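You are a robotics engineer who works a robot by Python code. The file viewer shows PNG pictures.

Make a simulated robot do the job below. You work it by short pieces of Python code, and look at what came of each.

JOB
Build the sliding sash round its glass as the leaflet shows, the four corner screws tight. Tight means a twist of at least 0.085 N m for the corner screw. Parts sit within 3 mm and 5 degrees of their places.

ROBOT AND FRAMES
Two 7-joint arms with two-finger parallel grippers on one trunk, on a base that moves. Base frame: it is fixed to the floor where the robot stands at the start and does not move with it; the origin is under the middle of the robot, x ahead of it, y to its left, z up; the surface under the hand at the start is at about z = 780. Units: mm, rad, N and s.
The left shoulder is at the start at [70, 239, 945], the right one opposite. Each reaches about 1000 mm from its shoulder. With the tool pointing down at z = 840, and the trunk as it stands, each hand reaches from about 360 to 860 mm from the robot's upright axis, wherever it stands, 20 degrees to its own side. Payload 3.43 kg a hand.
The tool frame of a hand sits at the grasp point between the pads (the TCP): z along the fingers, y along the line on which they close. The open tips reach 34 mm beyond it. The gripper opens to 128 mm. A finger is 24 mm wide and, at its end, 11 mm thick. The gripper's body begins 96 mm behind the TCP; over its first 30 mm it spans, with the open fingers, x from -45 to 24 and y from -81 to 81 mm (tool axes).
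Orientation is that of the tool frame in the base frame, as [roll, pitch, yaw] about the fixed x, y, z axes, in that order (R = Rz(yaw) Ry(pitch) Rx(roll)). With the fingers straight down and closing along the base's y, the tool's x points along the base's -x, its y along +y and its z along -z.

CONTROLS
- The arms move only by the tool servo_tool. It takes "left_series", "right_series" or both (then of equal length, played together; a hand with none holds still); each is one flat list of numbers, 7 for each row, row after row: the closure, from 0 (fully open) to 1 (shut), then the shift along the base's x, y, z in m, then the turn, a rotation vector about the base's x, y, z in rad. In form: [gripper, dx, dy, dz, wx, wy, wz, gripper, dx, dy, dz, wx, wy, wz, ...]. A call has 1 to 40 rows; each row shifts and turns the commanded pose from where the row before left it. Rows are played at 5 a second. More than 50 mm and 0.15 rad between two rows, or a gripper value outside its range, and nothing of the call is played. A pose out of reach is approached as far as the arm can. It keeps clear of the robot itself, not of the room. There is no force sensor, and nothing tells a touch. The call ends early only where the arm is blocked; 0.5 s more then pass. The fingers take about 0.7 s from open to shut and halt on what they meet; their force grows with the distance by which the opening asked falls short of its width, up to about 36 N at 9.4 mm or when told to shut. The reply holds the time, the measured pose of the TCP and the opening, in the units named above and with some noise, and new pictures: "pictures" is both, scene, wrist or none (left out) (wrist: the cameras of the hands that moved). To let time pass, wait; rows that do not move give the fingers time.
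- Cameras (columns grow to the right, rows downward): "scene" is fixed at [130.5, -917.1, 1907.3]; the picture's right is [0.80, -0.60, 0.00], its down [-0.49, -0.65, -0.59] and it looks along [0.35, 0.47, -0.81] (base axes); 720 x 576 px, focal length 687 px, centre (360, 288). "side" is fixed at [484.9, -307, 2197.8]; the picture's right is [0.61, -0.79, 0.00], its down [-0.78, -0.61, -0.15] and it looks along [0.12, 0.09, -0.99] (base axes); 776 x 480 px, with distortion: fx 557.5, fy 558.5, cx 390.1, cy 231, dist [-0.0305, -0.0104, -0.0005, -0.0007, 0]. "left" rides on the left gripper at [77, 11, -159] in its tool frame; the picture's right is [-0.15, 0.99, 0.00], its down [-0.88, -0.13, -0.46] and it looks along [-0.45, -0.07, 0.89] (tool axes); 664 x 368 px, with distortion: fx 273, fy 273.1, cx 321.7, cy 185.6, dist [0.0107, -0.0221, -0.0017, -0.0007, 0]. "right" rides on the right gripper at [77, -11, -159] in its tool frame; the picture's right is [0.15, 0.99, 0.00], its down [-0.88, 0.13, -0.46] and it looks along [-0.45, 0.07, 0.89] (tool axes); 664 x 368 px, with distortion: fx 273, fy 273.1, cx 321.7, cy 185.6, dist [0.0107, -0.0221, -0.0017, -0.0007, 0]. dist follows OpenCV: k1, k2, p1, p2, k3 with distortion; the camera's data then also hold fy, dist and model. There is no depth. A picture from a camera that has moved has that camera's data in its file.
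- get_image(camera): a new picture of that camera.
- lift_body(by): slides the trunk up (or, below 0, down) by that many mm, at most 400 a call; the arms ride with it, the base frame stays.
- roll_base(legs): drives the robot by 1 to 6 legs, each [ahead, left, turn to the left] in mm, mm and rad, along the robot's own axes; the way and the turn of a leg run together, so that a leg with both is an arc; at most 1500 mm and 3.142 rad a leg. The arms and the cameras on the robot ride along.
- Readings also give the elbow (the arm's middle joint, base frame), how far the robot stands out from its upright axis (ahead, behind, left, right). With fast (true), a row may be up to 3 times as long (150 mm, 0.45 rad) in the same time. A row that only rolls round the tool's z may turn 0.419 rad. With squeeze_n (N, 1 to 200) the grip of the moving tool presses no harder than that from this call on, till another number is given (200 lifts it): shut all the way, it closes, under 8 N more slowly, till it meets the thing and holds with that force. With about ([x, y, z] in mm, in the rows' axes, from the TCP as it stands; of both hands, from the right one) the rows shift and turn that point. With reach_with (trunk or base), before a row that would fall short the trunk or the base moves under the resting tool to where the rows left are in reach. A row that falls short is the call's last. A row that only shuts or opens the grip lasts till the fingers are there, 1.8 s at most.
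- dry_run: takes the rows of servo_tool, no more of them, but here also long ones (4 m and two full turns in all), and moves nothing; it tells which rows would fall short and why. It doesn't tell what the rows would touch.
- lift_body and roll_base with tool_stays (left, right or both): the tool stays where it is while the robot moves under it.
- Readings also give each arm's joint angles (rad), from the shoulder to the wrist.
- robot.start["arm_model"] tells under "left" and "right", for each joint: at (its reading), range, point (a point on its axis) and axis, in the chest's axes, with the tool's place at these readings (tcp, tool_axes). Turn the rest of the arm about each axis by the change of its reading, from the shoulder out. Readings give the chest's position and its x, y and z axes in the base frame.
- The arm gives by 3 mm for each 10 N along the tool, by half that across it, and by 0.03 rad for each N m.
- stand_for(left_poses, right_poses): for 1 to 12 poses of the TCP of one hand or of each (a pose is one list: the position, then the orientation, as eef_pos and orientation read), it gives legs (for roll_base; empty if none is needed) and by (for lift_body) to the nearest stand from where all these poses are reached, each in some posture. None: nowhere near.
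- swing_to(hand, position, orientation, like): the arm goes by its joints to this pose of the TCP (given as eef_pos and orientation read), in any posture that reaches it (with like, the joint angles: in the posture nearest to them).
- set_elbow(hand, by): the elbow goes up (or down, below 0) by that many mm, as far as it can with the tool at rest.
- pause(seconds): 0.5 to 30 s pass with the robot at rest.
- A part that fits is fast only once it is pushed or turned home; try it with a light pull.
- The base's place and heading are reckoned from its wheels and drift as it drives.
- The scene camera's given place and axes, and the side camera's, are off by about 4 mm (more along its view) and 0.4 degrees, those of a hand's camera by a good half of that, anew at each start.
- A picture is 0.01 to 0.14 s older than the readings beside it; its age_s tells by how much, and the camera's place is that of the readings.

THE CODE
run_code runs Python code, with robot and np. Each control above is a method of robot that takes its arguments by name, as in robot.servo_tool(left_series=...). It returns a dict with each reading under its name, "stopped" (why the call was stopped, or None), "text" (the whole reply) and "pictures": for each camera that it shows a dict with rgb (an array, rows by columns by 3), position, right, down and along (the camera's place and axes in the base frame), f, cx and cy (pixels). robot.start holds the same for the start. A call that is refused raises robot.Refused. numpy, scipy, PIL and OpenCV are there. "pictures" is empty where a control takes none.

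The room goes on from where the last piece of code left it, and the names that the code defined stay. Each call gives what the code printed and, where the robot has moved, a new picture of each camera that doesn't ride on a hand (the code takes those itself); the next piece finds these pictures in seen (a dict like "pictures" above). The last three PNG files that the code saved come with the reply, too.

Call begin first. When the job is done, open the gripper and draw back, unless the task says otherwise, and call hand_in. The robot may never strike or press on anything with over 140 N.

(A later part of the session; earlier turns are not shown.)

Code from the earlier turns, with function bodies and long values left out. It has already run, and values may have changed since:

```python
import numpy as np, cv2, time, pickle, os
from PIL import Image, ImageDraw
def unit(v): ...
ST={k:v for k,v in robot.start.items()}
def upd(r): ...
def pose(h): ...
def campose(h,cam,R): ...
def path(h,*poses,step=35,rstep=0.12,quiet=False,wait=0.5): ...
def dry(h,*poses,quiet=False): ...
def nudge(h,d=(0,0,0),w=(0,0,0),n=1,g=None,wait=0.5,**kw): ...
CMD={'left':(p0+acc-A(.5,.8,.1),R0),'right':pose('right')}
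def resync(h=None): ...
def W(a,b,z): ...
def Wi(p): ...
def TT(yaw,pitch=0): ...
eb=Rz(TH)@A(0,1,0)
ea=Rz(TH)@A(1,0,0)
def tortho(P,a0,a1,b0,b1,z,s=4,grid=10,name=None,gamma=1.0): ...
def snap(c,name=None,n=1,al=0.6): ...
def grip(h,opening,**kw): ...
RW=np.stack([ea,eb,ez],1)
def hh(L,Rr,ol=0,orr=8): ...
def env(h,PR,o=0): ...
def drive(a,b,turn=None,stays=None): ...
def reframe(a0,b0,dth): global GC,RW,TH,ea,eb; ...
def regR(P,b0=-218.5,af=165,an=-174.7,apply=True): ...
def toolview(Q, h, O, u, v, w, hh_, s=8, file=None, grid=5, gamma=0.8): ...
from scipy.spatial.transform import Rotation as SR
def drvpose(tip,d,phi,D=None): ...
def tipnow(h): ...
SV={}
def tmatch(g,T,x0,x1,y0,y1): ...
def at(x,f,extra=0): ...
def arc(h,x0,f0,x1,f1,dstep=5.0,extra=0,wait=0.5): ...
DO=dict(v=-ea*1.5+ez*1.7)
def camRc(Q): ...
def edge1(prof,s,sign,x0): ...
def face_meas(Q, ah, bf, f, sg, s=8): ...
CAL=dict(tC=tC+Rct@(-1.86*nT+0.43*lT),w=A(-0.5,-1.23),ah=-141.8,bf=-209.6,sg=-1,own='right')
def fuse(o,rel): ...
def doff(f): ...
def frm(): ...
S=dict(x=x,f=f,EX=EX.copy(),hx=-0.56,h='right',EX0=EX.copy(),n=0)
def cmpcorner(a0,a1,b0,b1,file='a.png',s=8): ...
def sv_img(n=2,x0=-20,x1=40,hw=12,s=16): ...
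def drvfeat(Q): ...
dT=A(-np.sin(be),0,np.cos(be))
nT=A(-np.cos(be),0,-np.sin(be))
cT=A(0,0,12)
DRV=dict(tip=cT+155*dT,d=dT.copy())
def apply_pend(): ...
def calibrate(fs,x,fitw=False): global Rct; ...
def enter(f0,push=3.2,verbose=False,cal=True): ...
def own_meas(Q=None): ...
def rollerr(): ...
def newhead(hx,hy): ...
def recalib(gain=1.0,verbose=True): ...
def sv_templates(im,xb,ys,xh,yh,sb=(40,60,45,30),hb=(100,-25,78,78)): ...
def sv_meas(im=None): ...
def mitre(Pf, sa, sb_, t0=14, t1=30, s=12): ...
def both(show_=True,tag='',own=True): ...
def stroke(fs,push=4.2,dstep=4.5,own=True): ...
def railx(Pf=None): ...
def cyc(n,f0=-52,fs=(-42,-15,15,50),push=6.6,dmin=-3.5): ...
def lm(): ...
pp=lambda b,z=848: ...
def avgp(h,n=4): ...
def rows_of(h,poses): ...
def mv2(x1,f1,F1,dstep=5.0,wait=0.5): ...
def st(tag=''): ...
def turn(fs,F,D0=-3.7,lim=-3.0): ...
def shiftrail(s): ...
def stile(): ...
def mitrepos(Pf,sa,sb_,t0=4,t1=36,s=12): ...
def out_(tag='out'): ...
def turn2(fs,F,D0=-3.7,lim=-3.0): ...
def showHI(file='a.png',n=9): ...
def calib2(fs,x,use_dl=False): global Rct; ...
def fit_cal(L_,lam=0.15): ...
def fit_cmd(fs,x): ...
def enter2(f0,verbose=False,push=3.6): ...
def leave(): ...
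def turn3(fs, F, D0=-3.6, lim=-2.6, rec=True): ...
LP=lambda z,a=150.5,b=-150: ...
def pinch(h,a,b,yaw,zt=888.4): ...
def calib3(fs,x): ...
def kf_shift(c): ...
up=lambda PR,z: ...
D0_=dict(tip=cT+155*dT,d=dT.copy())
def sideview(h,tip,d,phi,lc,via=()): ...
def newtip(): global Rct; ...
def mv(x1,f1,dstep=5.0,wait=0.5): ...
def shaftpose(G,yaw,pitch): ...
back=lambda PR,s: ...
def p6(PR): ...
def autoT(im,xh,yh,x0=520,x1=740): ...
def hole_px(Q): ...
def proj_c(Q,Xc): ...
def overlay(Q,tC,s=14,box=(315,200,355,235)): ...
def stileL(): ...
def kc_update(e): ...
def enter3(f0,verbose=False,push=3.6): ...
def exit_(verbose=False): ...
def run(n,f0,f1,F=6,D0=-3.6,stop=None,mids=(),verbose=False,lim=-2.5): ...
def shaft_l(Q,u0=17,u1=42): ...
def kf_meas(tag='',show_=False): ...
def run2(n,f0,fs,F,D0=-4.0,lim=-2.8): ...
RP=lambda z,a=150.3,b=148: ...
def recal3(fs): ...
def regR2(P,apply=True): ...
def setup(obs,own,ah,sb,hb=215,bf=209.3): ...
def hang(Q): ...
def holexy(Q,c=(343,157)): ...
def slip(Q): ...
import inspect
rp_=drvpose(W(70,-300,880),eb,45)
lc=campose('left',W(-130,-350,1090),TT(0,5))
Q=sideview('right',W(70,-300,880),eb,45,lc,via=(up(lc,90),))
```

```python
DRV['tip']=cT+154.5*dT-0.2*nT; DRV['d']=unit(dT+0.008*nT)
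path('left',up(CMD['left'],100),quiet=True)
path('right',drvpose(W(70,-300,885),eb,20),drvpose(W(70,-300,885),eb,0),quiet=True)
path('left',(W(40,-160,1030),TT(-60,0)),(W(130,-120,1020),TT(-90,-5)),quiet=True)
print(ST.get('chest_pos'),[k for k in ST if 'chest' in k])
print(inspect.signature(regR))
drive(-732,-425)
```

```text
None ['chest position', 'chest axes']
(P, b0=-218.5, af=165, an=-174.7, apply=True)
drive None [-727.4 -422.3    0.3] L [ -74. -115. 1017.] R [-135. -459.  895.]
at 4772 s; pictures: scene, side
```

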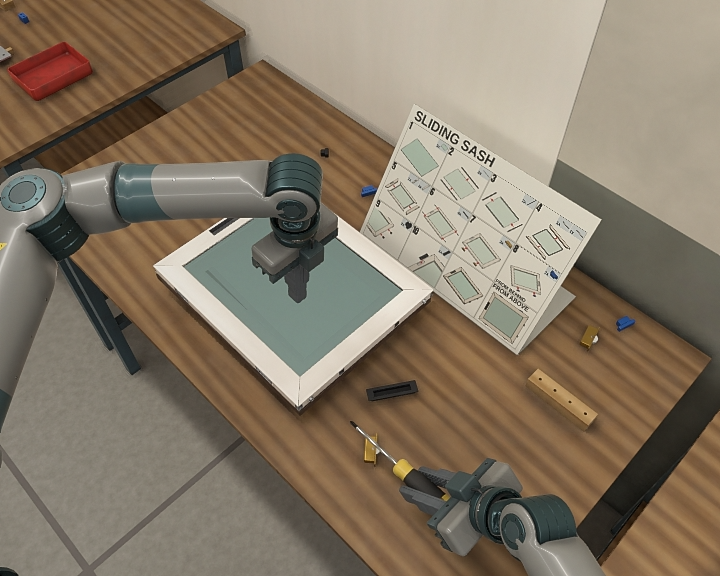

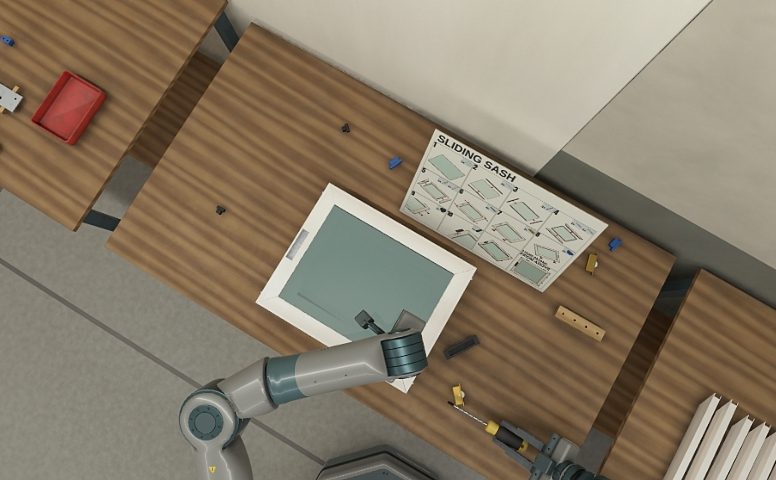

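```python
print(ST['chest position'])
r=upd(robot.lift_body(by=float(1235-ST['chest position'][2]))); resync(); print(ST['chest position'])
lc=campose('left',W(0,-120,1160),TT(-90,-5)); print(dry('left',lc))
path('left',lc,quiet=True)
P=snap('left',None,3)
c,N=regR2(P)
tortho(P,-200,200,-260,0,858.2,s=3,grid=20,name='a.png')
```

```text
[-172.7, -734.9, 1169.5]
[-172.6, -735.6, 1232.6]
2 rows: every row is in reach
True
[  -0.003 -209.088] 0.0200248353769672 -172.73368861260272
at 4776 s; pictures: scene, side, a.png
```

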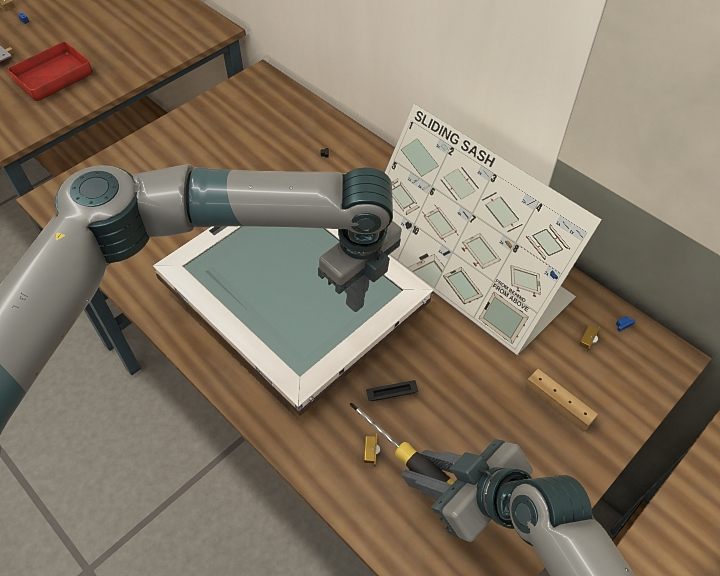

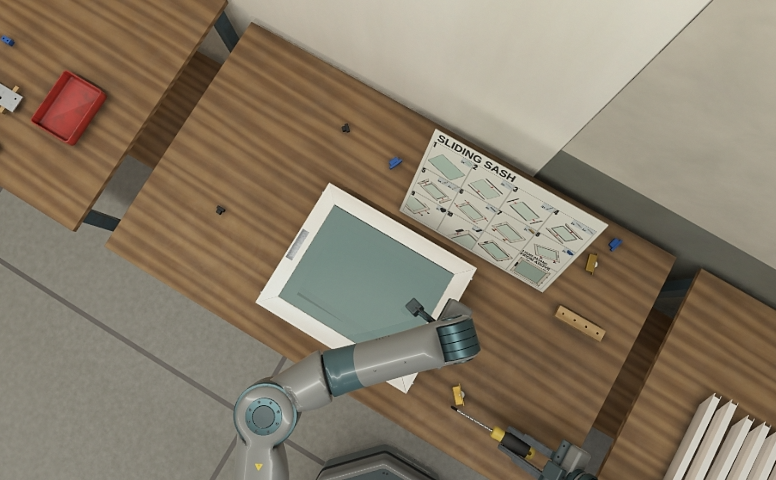

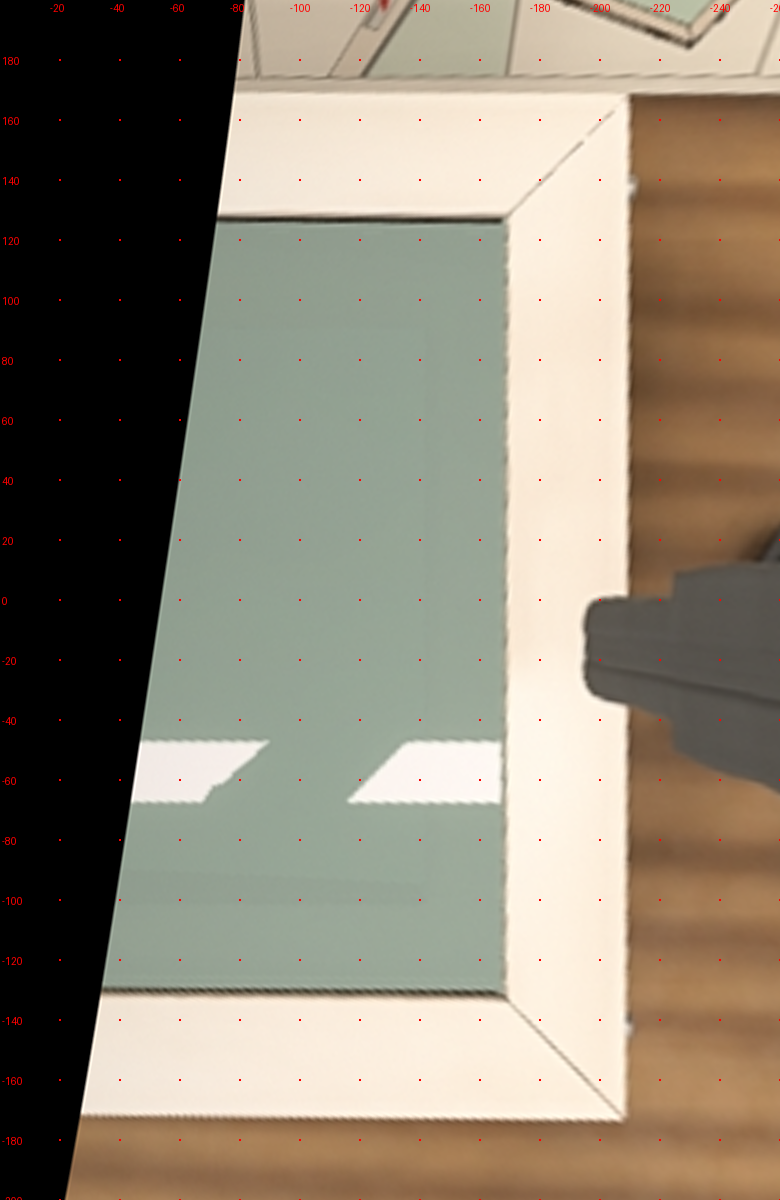

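```python
reframe(N+170-145*c[0],c[1]+209.6,np.degrees(c[0]))
hv=(W(-150.5,-148,900),TT(90))
print(dry('left',(W(-100,-120,1000),TT(0)),up(hv,70),hv))
path('left',(W(-80,-120,1010),TT(-45)),(W(-100,-120,1000),TT(0)),(W(-130,-135,985),TT(45)),up(hv,70),quiet=True)
grip('left',52)
path('left',hv,quiet=True,step=20)
print(avgp('left',3))
P=snap('left',None,3)
tortho(P,-200,-100,-240,-110,858.2,s=7,grid=10,name='a.png')
```

```text
GC [ 493.583 -230.507    0.   ] TH 6.399491844152549
9 rows: every row is in reach
True
left opening 52.1
[-150.   -147.59  902.  ]
at 4788 s; pictures: scene, side, a.png
```

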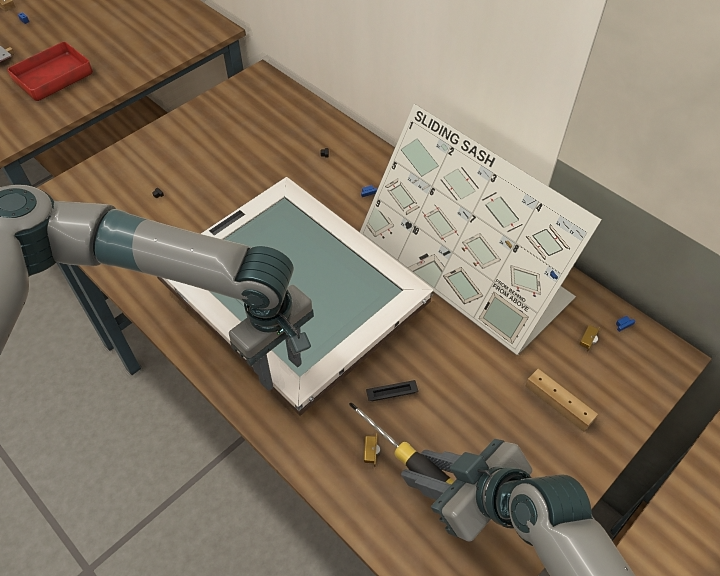

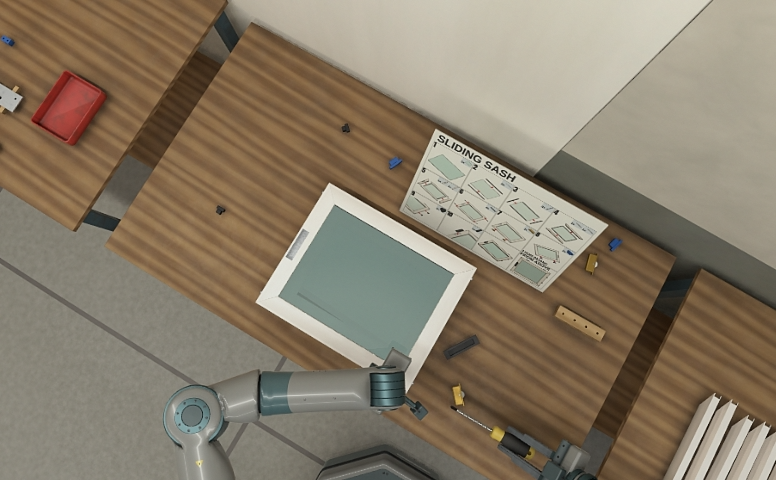

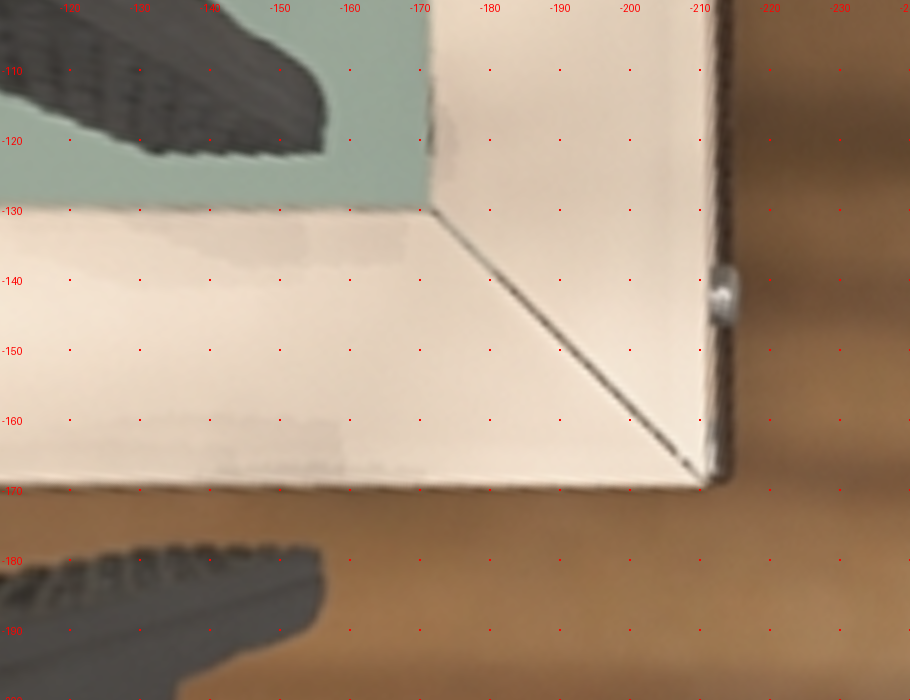

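```python
pinch('left',-149.9,-148,90,zt=888.5)
CAL['own']='right'; CAL['hc']=322
newtip()
print(Wi(tipnow('right')))
im=setup('left','right',-141.8,-1,hb=216,bf=209.6)
Image.fromarray(im).save('a.png')
Q=snap('right',None,2); overlay(Q,CAL['tC'],s=10,box=(290,180,370,250)).save('b.png')
print(own_meas(Q),hole_px(Q),shaft_l(Q))
```

```text
885.9 -150.292 [-150.11 -147.08  885.9 ]
887.98 -150.14499999999998 [-149.14 -146.48  888.13]
left opening 42.4
left opening 39.7
left opening 39.1
[-148.33 -147.38  889.1 ]
[-132.78  -297.451  948.931]
[-0.626 -1.627] [163.57 322.91   0.49] (-0.8881617478232303, 13.497908592224121)
at 4807 s; pictures: scene, side, a.png, b.png
```

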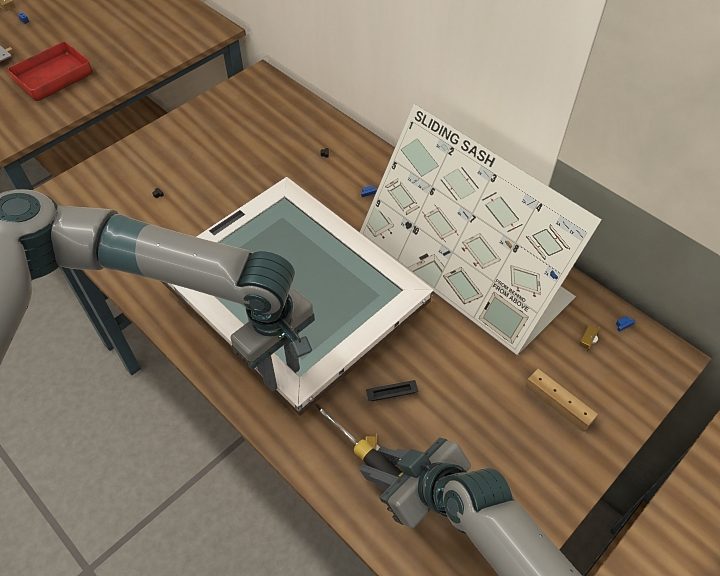

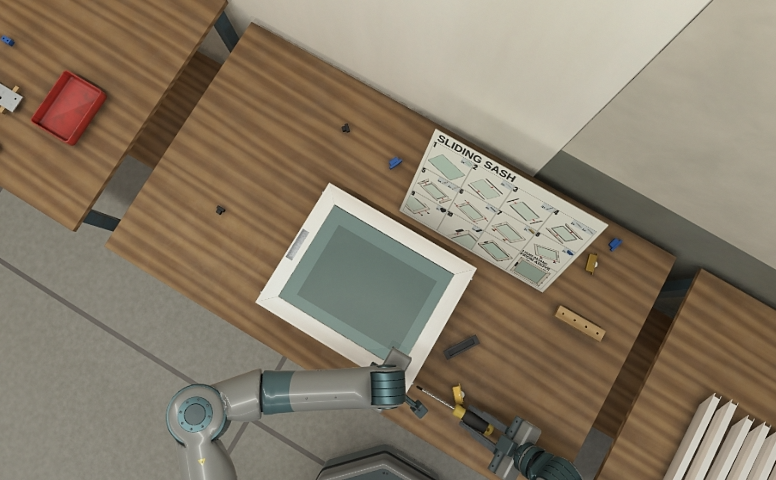

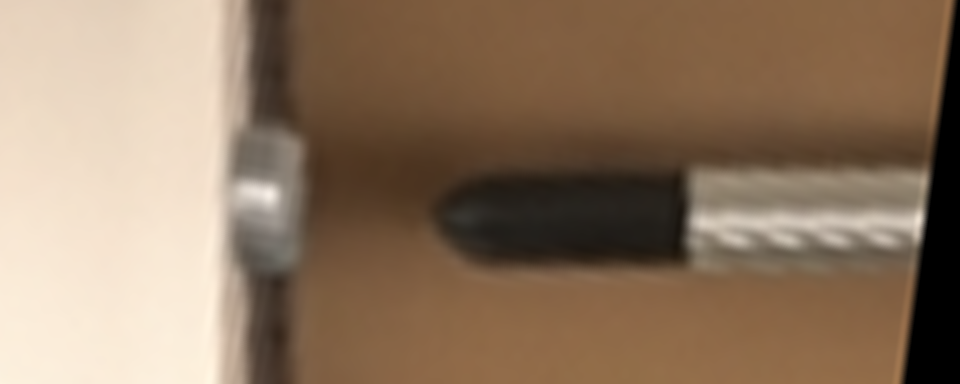

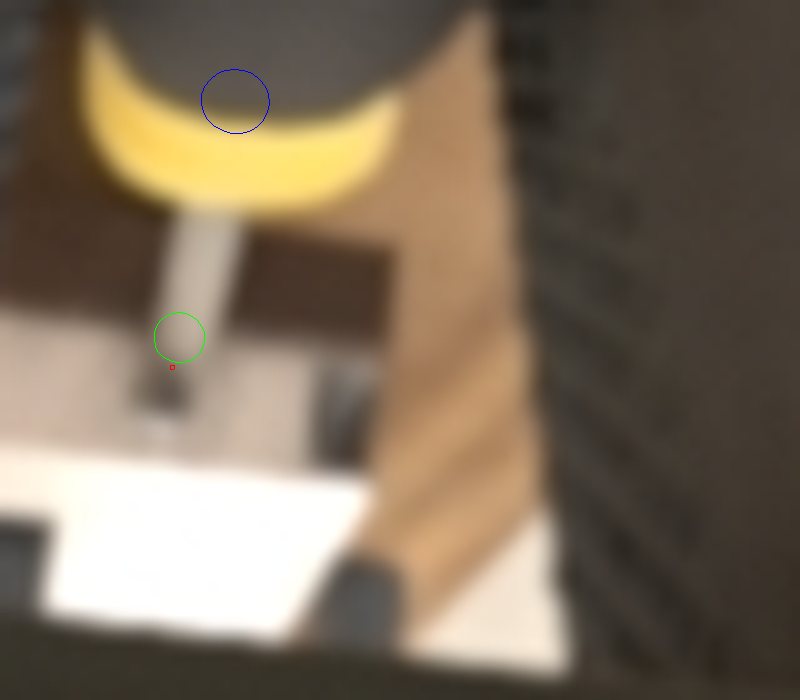

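```python
autoT(im,304,200,x0=600)
recal3([-52,-18,16,50])
print(S['hx'],DRV,CAL['w'],DO['v'])
```

```text
688 216
(array([ 6.9, -1.5,  1. ]), array([-1. , -0.5,  1. ]))
-52 [ 0.4 -1.2] [ 6.5  0.4 -0. ] [-141.7  841.1  858. ] 36 [ 6. 16. 26. 25.]
-18 [-0.3 -1.4] [ 5.  -0.5 -0. ] [-141.   841.   857.8] 29 [26. 14. 22. 22.]
16 [-1.1 -2.3] [ 5.  -1.8  0. ] [-140.3  841.6  858.2] 32 [25. 24. 21. 25.]
50 [-2.8 -1.1] [ 5.3 -3.5 -0. ] [-139.6  840.5  857.8] 36 [20. 24. 15. 24.]
[[-0.4 10.8]
 [-1.1 11.3]
 [-0.9  9.8]
 [-4.2  6.2]]
cam dn,dl,wa [-0.514  0.144  0.632] [-0.14 -0.7  -0.5  -0.09  0.43  0.95]
dn,wa [-0.586  1.11 ]
cal 50 own [-1.9 -0.7] v -2.2 depth 4.09 push 1.1 head -1.00 mitre 0.71  q 0.99 1.00 [163.44 324.87]
cal 16 own [ 0.2 -1.1] v 0.3 depth 4.84 push 1.8 head -1.00 mitre 0.72  q 0.99 1.00 [163.2  323.59]
cal -18 own [ 0.4 -1.9] v 0.8 depth 4.90 push 1.9 head -1.00 mitre 0.72  q 0.99 1.00 [162.89 323.23]
cal -52 own [ 1.6 -1. ] v 1.6 depth 4.58 push 1.5 head -1.06 mitre 0.77  q 0.98 0.99 [163.07 322.01]
cmd a,z,n,l [ 0.294  0.537 -2.172 -0.15 ] [0.516 0.256] ax 1.5875
-1.0 {'tip': array([-109.807,    1.812,  118.459]), 'd': array([-0.737,  0.   ,  0.676])} [ 1.11 -0.63] [-0.292 -0.033 -0.537]
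at 4823 s; pictures: scene, side
```

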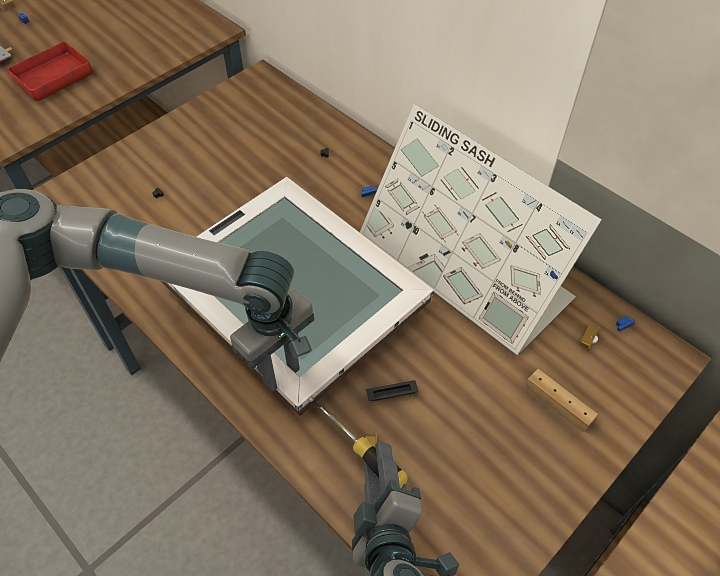

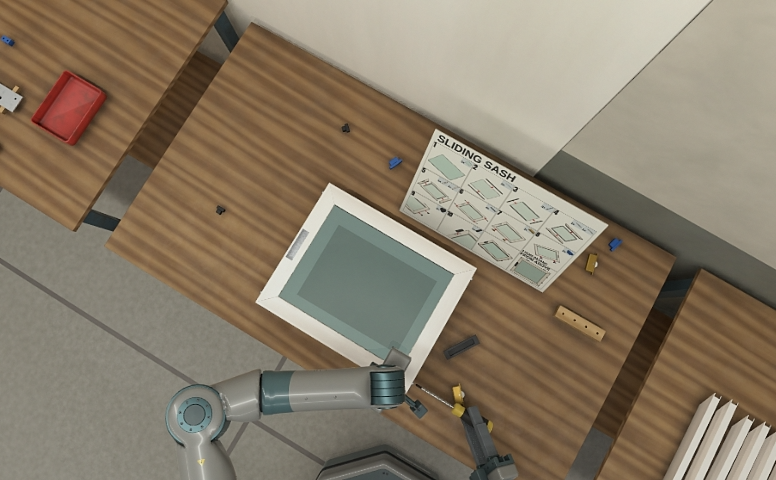

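```python
def state1():
    h=S['h']; e,dp,hx,mg=both(False,own=False); Q=snap(h,None,2); hp=hole_px(Q)
    return dict(f=S['f'],dp=dp,hx=hx,mg=mg,hc=hp[1],hr=hp[0],re=rollerr(),op=ST[h+'_opening'],push=dp+hx-S['x']-S['ox'])
def pst(s): print('f %5.1f dp %5.2f hx %5.2f mg %.2f hc %.1f hr %.1f re %5.2f op %.1f push %.1f'%tuple(s[k] for k in ('f','dp','hx','mg','hc','hr','re','op','push')))
def stroke(f0,f1,F=6,D0=-3.8,df=7,enter=True,sgn=1,thr=2.2,slope=0.028):
    if enter and not enter3(f0): return 'noentry'
    if enter: print('ent',S['ent'])
    mv(S['hx']+D0-S['ox']-F/2.6,S['f']); s0=state1(); pst(s0); S['log']=[s0]
    while S['f']<f1-0.1:
        mv(S['x'],min(f1,S['f']+df),dstep=3.6); s=state1(); pst(s); S['log'].append(s)
        tw=sgn*(s['hc']-s0['hc'])-slope*(s['f']-s0['f'])
        if tw>thr or s['op']-s0['op']>0.45 or s['re']-s0['re']>0.9: return 'stall?'
        if s['dp']>-2.3 and s['f']>f0+30: return 'rose'
    return 'end'
def release(maxback=14):
    f00=S['f']; mv(S['hx']-1.5-S['ox'],S['f']); s=state1(); pst(s)
    while s['dp']<-2.4 and f00-S['f']<maxback:
        mv(S['hx']-1.0-S['ox'],S['f']-1.5); s=state1(); pst(s)
    if s['dp']<-2.4: return False
    e=exit_(True); return True
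print(stroke(-52,50))
```

```text
ent (0, 0, -3.0)
f -52.0 dp -3.35 hx -1.06 mg 0.68 hc 321.9 hr 163.1 re  0.01 op 30.9 push 2.8
f -45.0 dp -3.73 hx -1.06 mg 0.73 hc 322.7 hr 163.1 re  0.17 op 30.9 push 2.4
f -38.0 dp -3.79 hx -1.00 mg 0.69 hc 322.8 hr 162.9 re  0.19 op 30.9 push 2.4
f -31.0 dp -3.73 hx -1.12 mg 0.66 hc 322.3 hr 163.0 re  0.08 op 30.9 push 2.3
f -24.0 dp -3.73 hx -1.12 mg 0.67 hc 322.8 hr 162.8 re  0.08 op 30.9 push 2.3
f -17.0 dp -3.73 hx -1.12 mg 0.63 hc 323.1 hr 162.8 re  0.35 op 30.9 push 2.3
f -10.0 dp -3.60 hx -1.25 mg 0.65 hc 322.9 hr 162.8 re  0.39 op 30.9 push 2.3
f  -3.0 dp -3.73 hx -1.12 mg 0.59 hc 322.9 hr 162.9 re  0.11 op 30.9 push 2.3
f   4.0 dp -3.72 hx -1.19 mg 0.56 hc 323.1 hr 162.9 re  0.25 op 30.9 push 2.3
f  11.0 dp -3.60 hx -1.31 mg 0.57 hc 323.3 hr 162.8 re -0.02 op 30.9 push 2.3
f  18.0 dp -3.72 hx -1.19 mg 0.56 hc 323.6 hr 162.8 re  0.40 op 30.9 push 2.3
f  25.0 dp -3.67 hx -1.31 mg 0.51 hc 323.4 hr 162.9 re  0.01 op 30.9 push 2.2
f  32.0 dp -3.67 hx -1.31 mg 0.51 hc 323.2 hr 162.9 re  0.24 op 30.9 push 2.2
f  39.0 dp -3.73 hx -1.25 mg 0.48 hc 324.4 hr 162.9 re  0.53 op 30.9 push 2.2
f  46.0 dp -3.54 hx -1.44 mg 0.43 hc 324.8 hr 162.8 re  0.26 op 30.9 push 2.2
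f  50.0 dp -3.66 hx -1.38 mg 0.34 hc 325.0 hr 162.9 re  0.11 op 30.9 push 2.1
end
at 4847 s; pictures: scene, side
```

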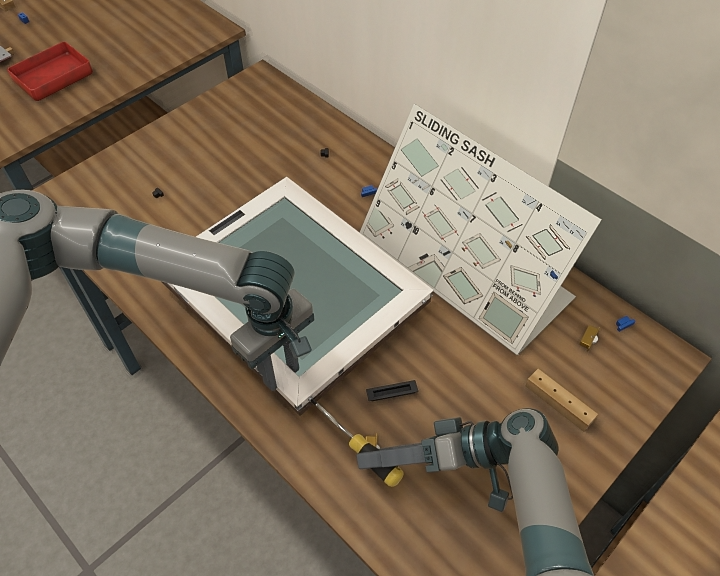

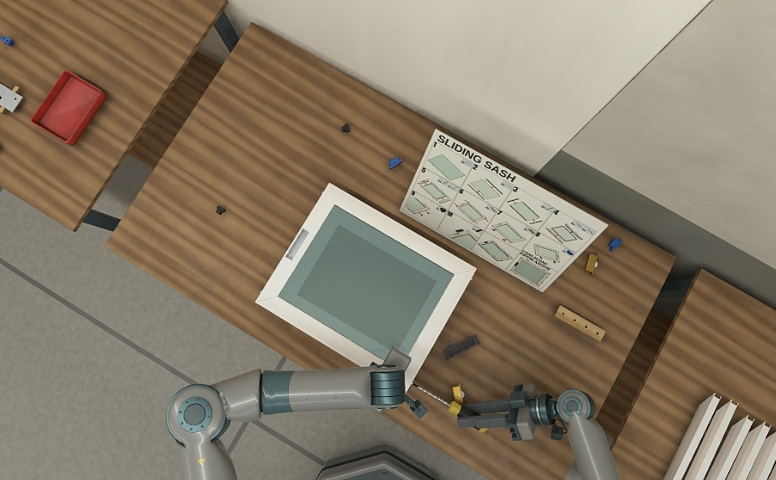

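```python
S['hx']=S['log'][-1]['hx']
print(release()); print(stroke(-52,50))
```

```text
f  50.0 dp -3.60 hx -1.31 mg 0.40 hc 325.0 hr 162.8 re  0.20 op 30.9 push -2.0
f  48.5 dp -1.73 hx -1.31 mg 0.40 hc 325.0 hr 162.9 re -0.38 op 30.9 push -0.7
out own [ 0.6 -0.7] v 0.4 r -0.9 sl -0.9 (5) dp 1.7 tot [-0.5  0.3 -0.2]
True
ent (0, 0, -3.2)
f -52.0 dp -3.73 hx -1.31 mg 0.34 hc 322.0 hr 162.5 re -0.04 op 30.9 push 2.4
f -45.0 dp -3.73 hx -1.31 mg 0.36 hc 322.6 hr 162.3 re  0.26 op 30.9 push 2.4
f -38.0 dp -3.79 hx -1.31 mg 0.37 hc 322.8 hr 162.3 re  0.10 op 30.9 push 2.3
f -31.0 dp -3.78 hx -1.38 mg 0.38 hc 322.4 hr 162.3 re  0.17 op 30.9 push 2.3
f -24.0 dp -3.79 hx -1.44 mg 0.42 hc 322.7 hr 162.2 re  0.31 op 30.9 push 2.2
f -17.0 dp -3.79 hx -1.44 mg 0.39 hc 323.1 hr 162.3 re  0.08 op 30.9 push 2.2
f -10.0 dp -3.67 hx -1.56 mg 0.43 hc 322.9 hr 162.3 re  0.26 op 30.9 push 2.2
f  -3.0 dp -3.67 hx -1.56 mg 0.36 hc 323.0 hr 162.3 re  0.03 op 30.9 push 2.2
f   4.0 dp -3.61 hx -1.62 mg 0.16 hc 323.1 hr 162.2 re  1.31 op 30.9 push 2.2
stall?
at 4868 s; pictures: scene, side
```

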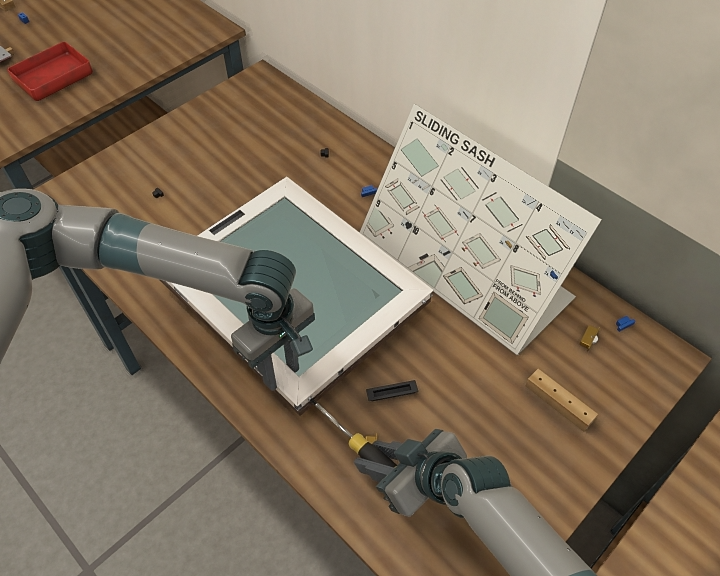

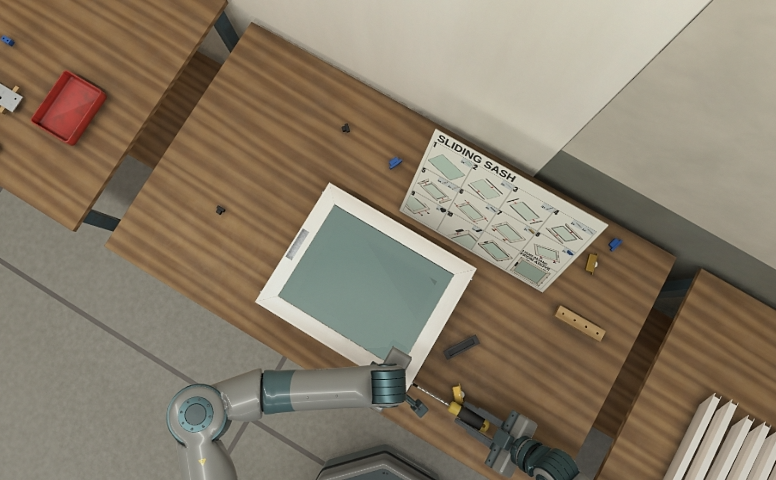

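```python
pst(state1())
for k in range(3):
    mv(S['x'],S['f']+2); s=state1(); pst(s); print(avgp('left',1))
    if s['hc']>325.3 or s['op']>31.3 or s['re']>1.8: break
Image.fromarray(SV['last']).save('a.png')
```

```text
f   4.0 dp -3.61 hx -1.62 mg 0.17 hc 323.1 hr 162.3 re  1.31 op 30.9 push 2.2
f   6.0 dp -3.67 hx -1.62 mg 0.10 hc 323.3 hr 162.2 re  1.03 op 30.9 push 2.1
[-149.81 -146.21  891.3 ]
f   8.0 dp -3.79 hx -1.50 mg 0.16 hc 323.4 hr 162.2 re  1.37 op 30.9 push 2.1
[-148.18 -145.08  891.4 ]
f  10.0 dp -3.78 hx -1.88 mg 0.04 hc 323.6 hr 162.3 re  1.30 op 30.9 push 1.8
[-150.96 -146.58  893.4 ]
at 4873 s; pictures: scene, side, a.png
```

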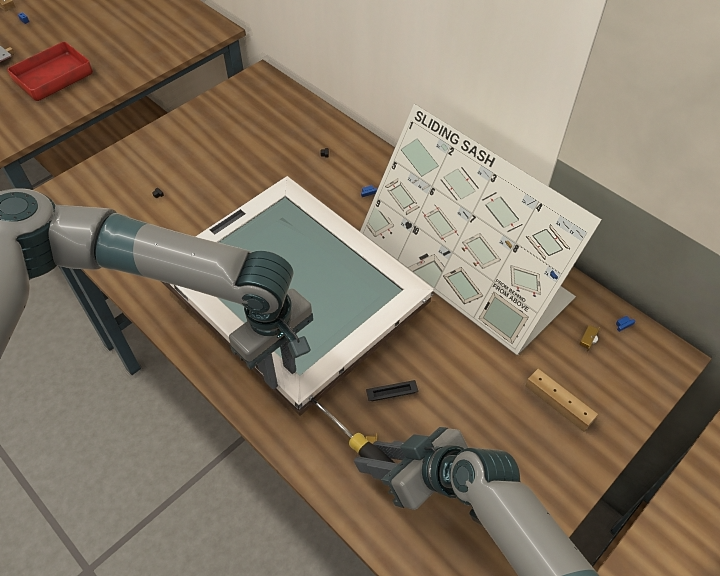

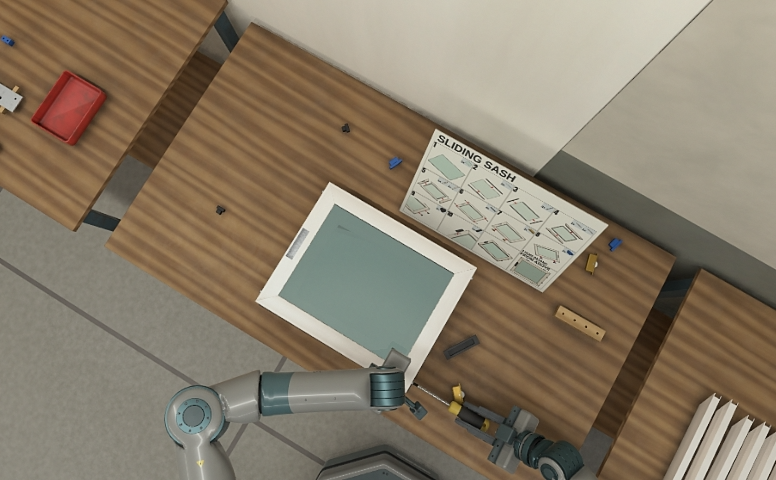

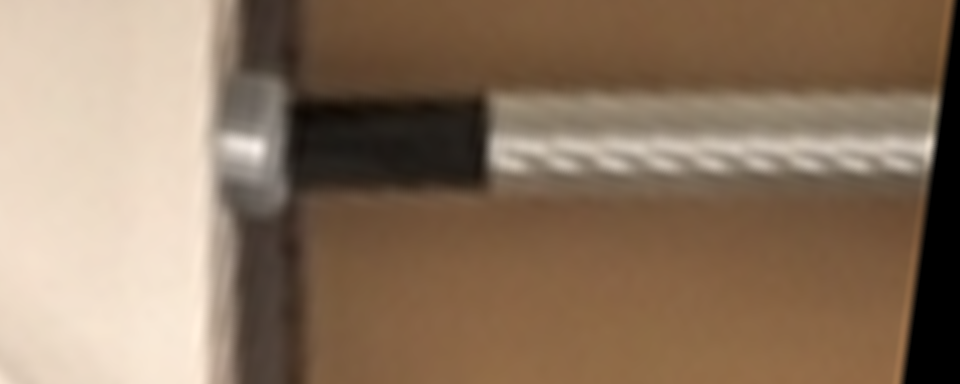

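```python
for k in range(8):
    mv(S['x'],S['f']-1.5); s=state1(); pst(s); pl=avgp('left',1); print(pl)
    if s['re']<0.1 and pl[2]<890: break
Image.fromarray(SV['last']).save('a.png')
```

```text
f   8.5 dp -3.85 hx -1.94 mg 0.03 hc 323.4 hr 162.2 re  1.02 op 30.9 push 1.6
[-150.98 -146.78  893.4 ]
f   7.0 dp -3.98 hx -2.00 mg 0.04 hc 323.3 hr 162.1 re  0.61 op 30.9 push 1.4
[-150.9  -146.89  893.4 ]
f   5.5 dp -3.92 hx -2.12 mg 0.03 hc 323.4 hr 162.0 re  0.18 op 30.9 push 1.4
[-150.9  -146.89  893.4 ]
f   4.0 dp -3.79 hx -2.25 mg 0.04 hc 323.3 hr 162.0 re  0.05 op 30.9 push 1.4
[-150.8 -146.9  893.3]
f   2.5 dp -3.73 hx -2.31 mg 0.02 hc 323.2 hr 162.1 re -0.07 op 30.9 push 1.4
[-150.8 -146.9  893.2]
f   1.0 dp -3.73 hx -2.31 mg 0.04 hc 323.1 hr 162.0 re -0.21 op 30.9 push 1.4
[-150.7  -146.91  893.2 ]
f  -0.5 dp -3.73 hx -2.31 mg 0.04 hc 323.0 hr 161.9 re -0.01 op 30.9 push 1.4
[-150.6  -146.92  893.1 ]
f  -2.0 dp -3.72 hx -2.38 mg 0.02 hc 323.1 hr 161.9 re -0.33 op 30.9 push 1.3
[-150.5  -146.93  893.1 ]
at 4888 s; pictures: scene, side, a.png
```

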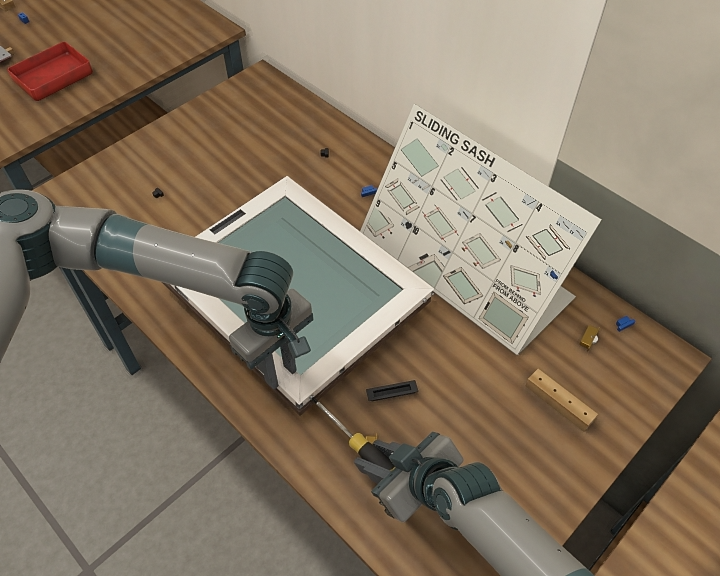

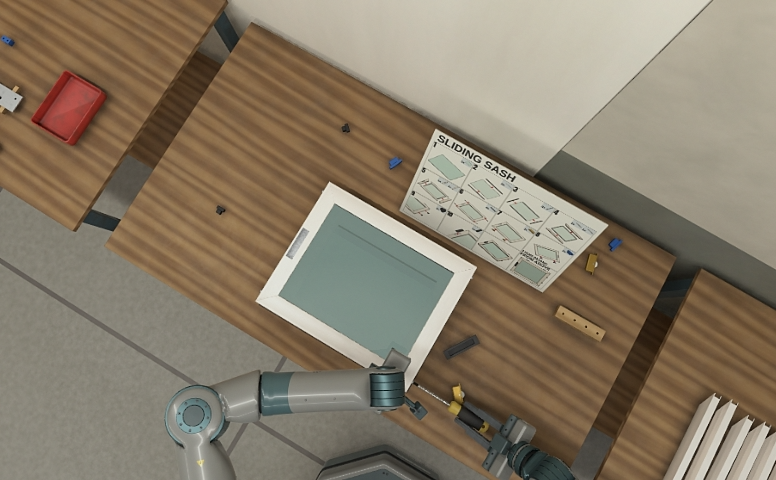

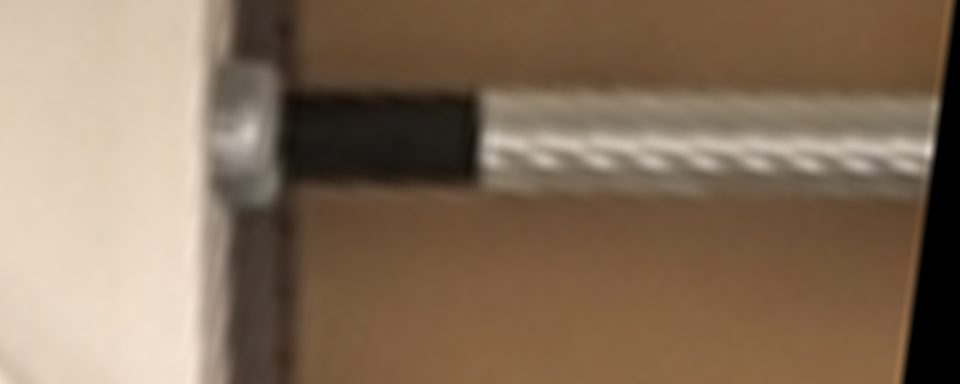

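```python
for h in ('left','right'):
    p,R=pose(h); w=SR.from_matrix(R@CMD[h][1].T).as_rotvec()
    print(h,'cmd',Wi(CMD[h][0]),'meas',avgp(h,2),'rot',np.degrees(RW.T@w), ST[h+'_opening'])
print('tip',Wi(tipnow('right')),'chest',ST['chest position'])
Q=snap('right',None,3); P=snap('left',None,3)
print(face_meas(Q,CAL['ah'],CAL['bf'],0,CAL['sg']))
Image.fromarray(Q['rgb'][150:290,230:430]).resize((1000,700),Image.BICUBIC).save('a.png')
Image.fromarray(P['rgb']).resize((1328,736),Image.BICUBIC).save('b.png')
```

```text
left cmd [-150.145 -148.     887.98 ] meas [-150.5  -146.93  893.1 ] rot [-0.057  0.149 -0.051] 29.3
right cmd [-141.767 -369.849  862.185] meas [-141.33 -370.25  862.3 ] rot [-0.061  0.327 -0.726] 30.9
tip [-139.936 -209.263  848.713] chest [-174.6, -736.4, 1230.9]
(array([-138.884,  842.385,  858.298]), 28.733123779296875, array([[842.385,  22.905, 858.551,  15.209],
       [842.074,  18.207, 858.147,  25.538]]))
at 4891 s; pictures: scene, side, a.png, b.png
```

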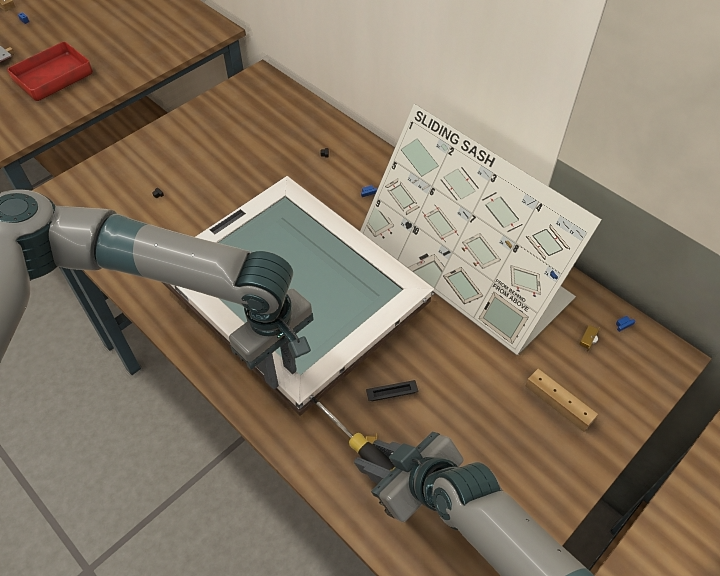

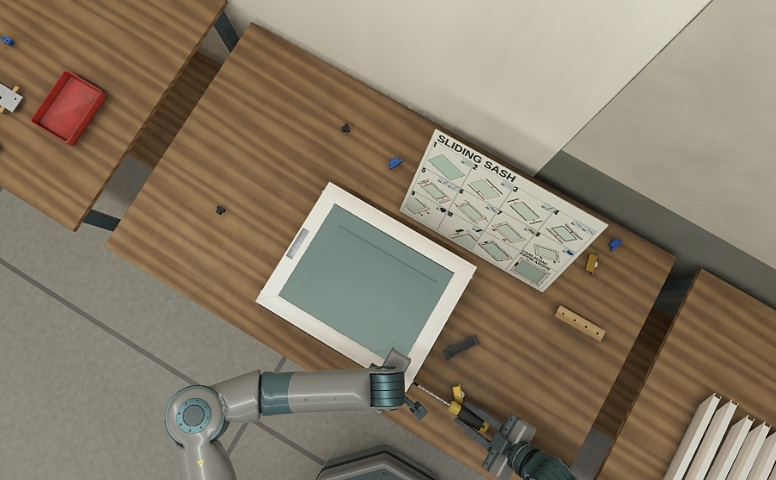

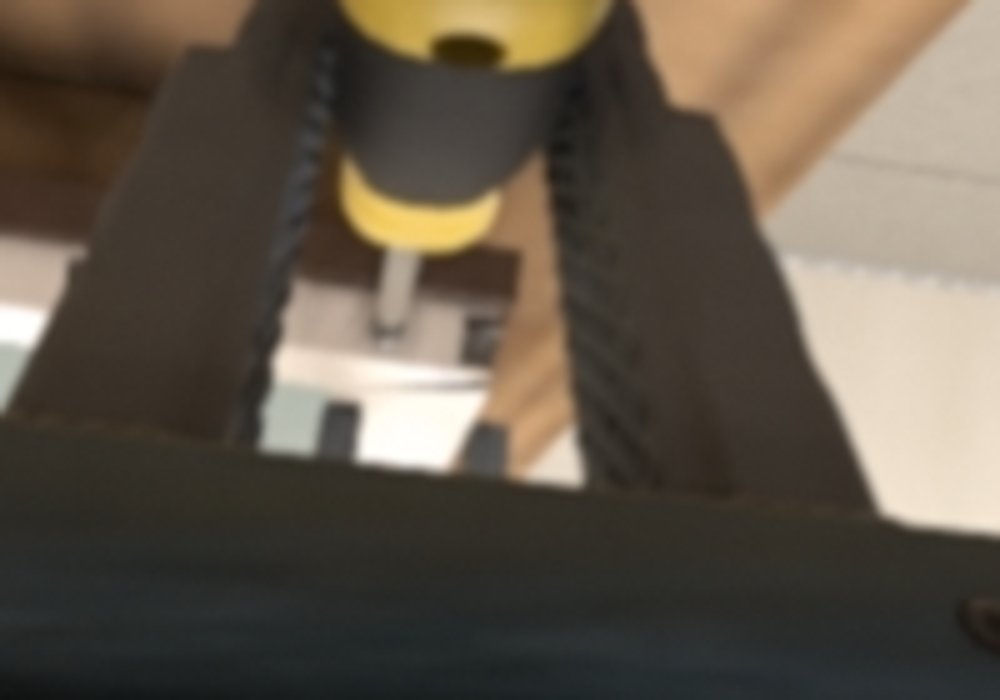

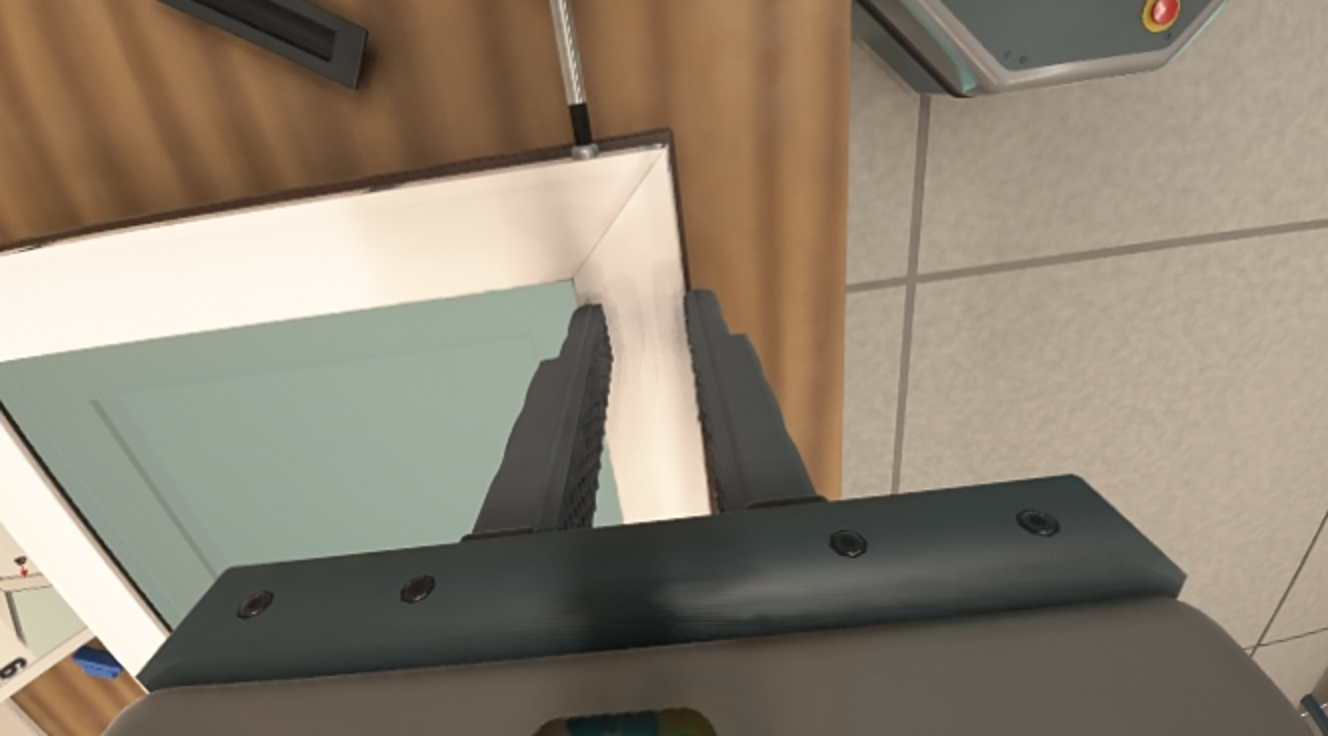

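```python
S['EX']=S['EX']+ea*2.5; S['hx']=-2.35
mv(S['hx']-3.8-S['ox']-5/2.6,S['f']); pst(state1())
for k in range(9):
    mv(S['x'],S['f']+2); s=state1(); pst(s)
    if s['hc']>325.3 or s['op']>31.3 or s['re']>0.9: break
print(avgp('left',1))
Image.fromarray(SV['last']).save('a.png')
```

```text
f  -2.0 dp -3.72 hx -2.44 mg 0.08 hc 323.2 hr 161.9 re -0.07 op 30.9 push 1.9
f   0.0 dp -3.72 hx -2.44 mg 0.01 hc 323.1 hr 162.0 re  0.07 op 30.9 push 1.9
f   2.0 dp -3.79 hx -2.44 mg 0.04 hc 323.1 hr 161.9 re -0.05 op 30.9 push 1.8
f   4.0 dp -3.79 hx -2.44 mg 0.03 hc 323.4 hr 162.0 re  0.34 op 30.9 push 1.8
f   6.0 dp -3.66 hx -2.69 mg -0.01 hc 323.4 hr 162.0 re  0.49 op 30.9 push 1.7
f   8.0 dp -3.72 hx -2.69 mg -0.00 hc 323.5 hr 162.0 re  1.02 op 30.9 push 1.7
[-149.59 -146.94  893.6 ]
at 4898 s; pictures: scene, side, a.png
```

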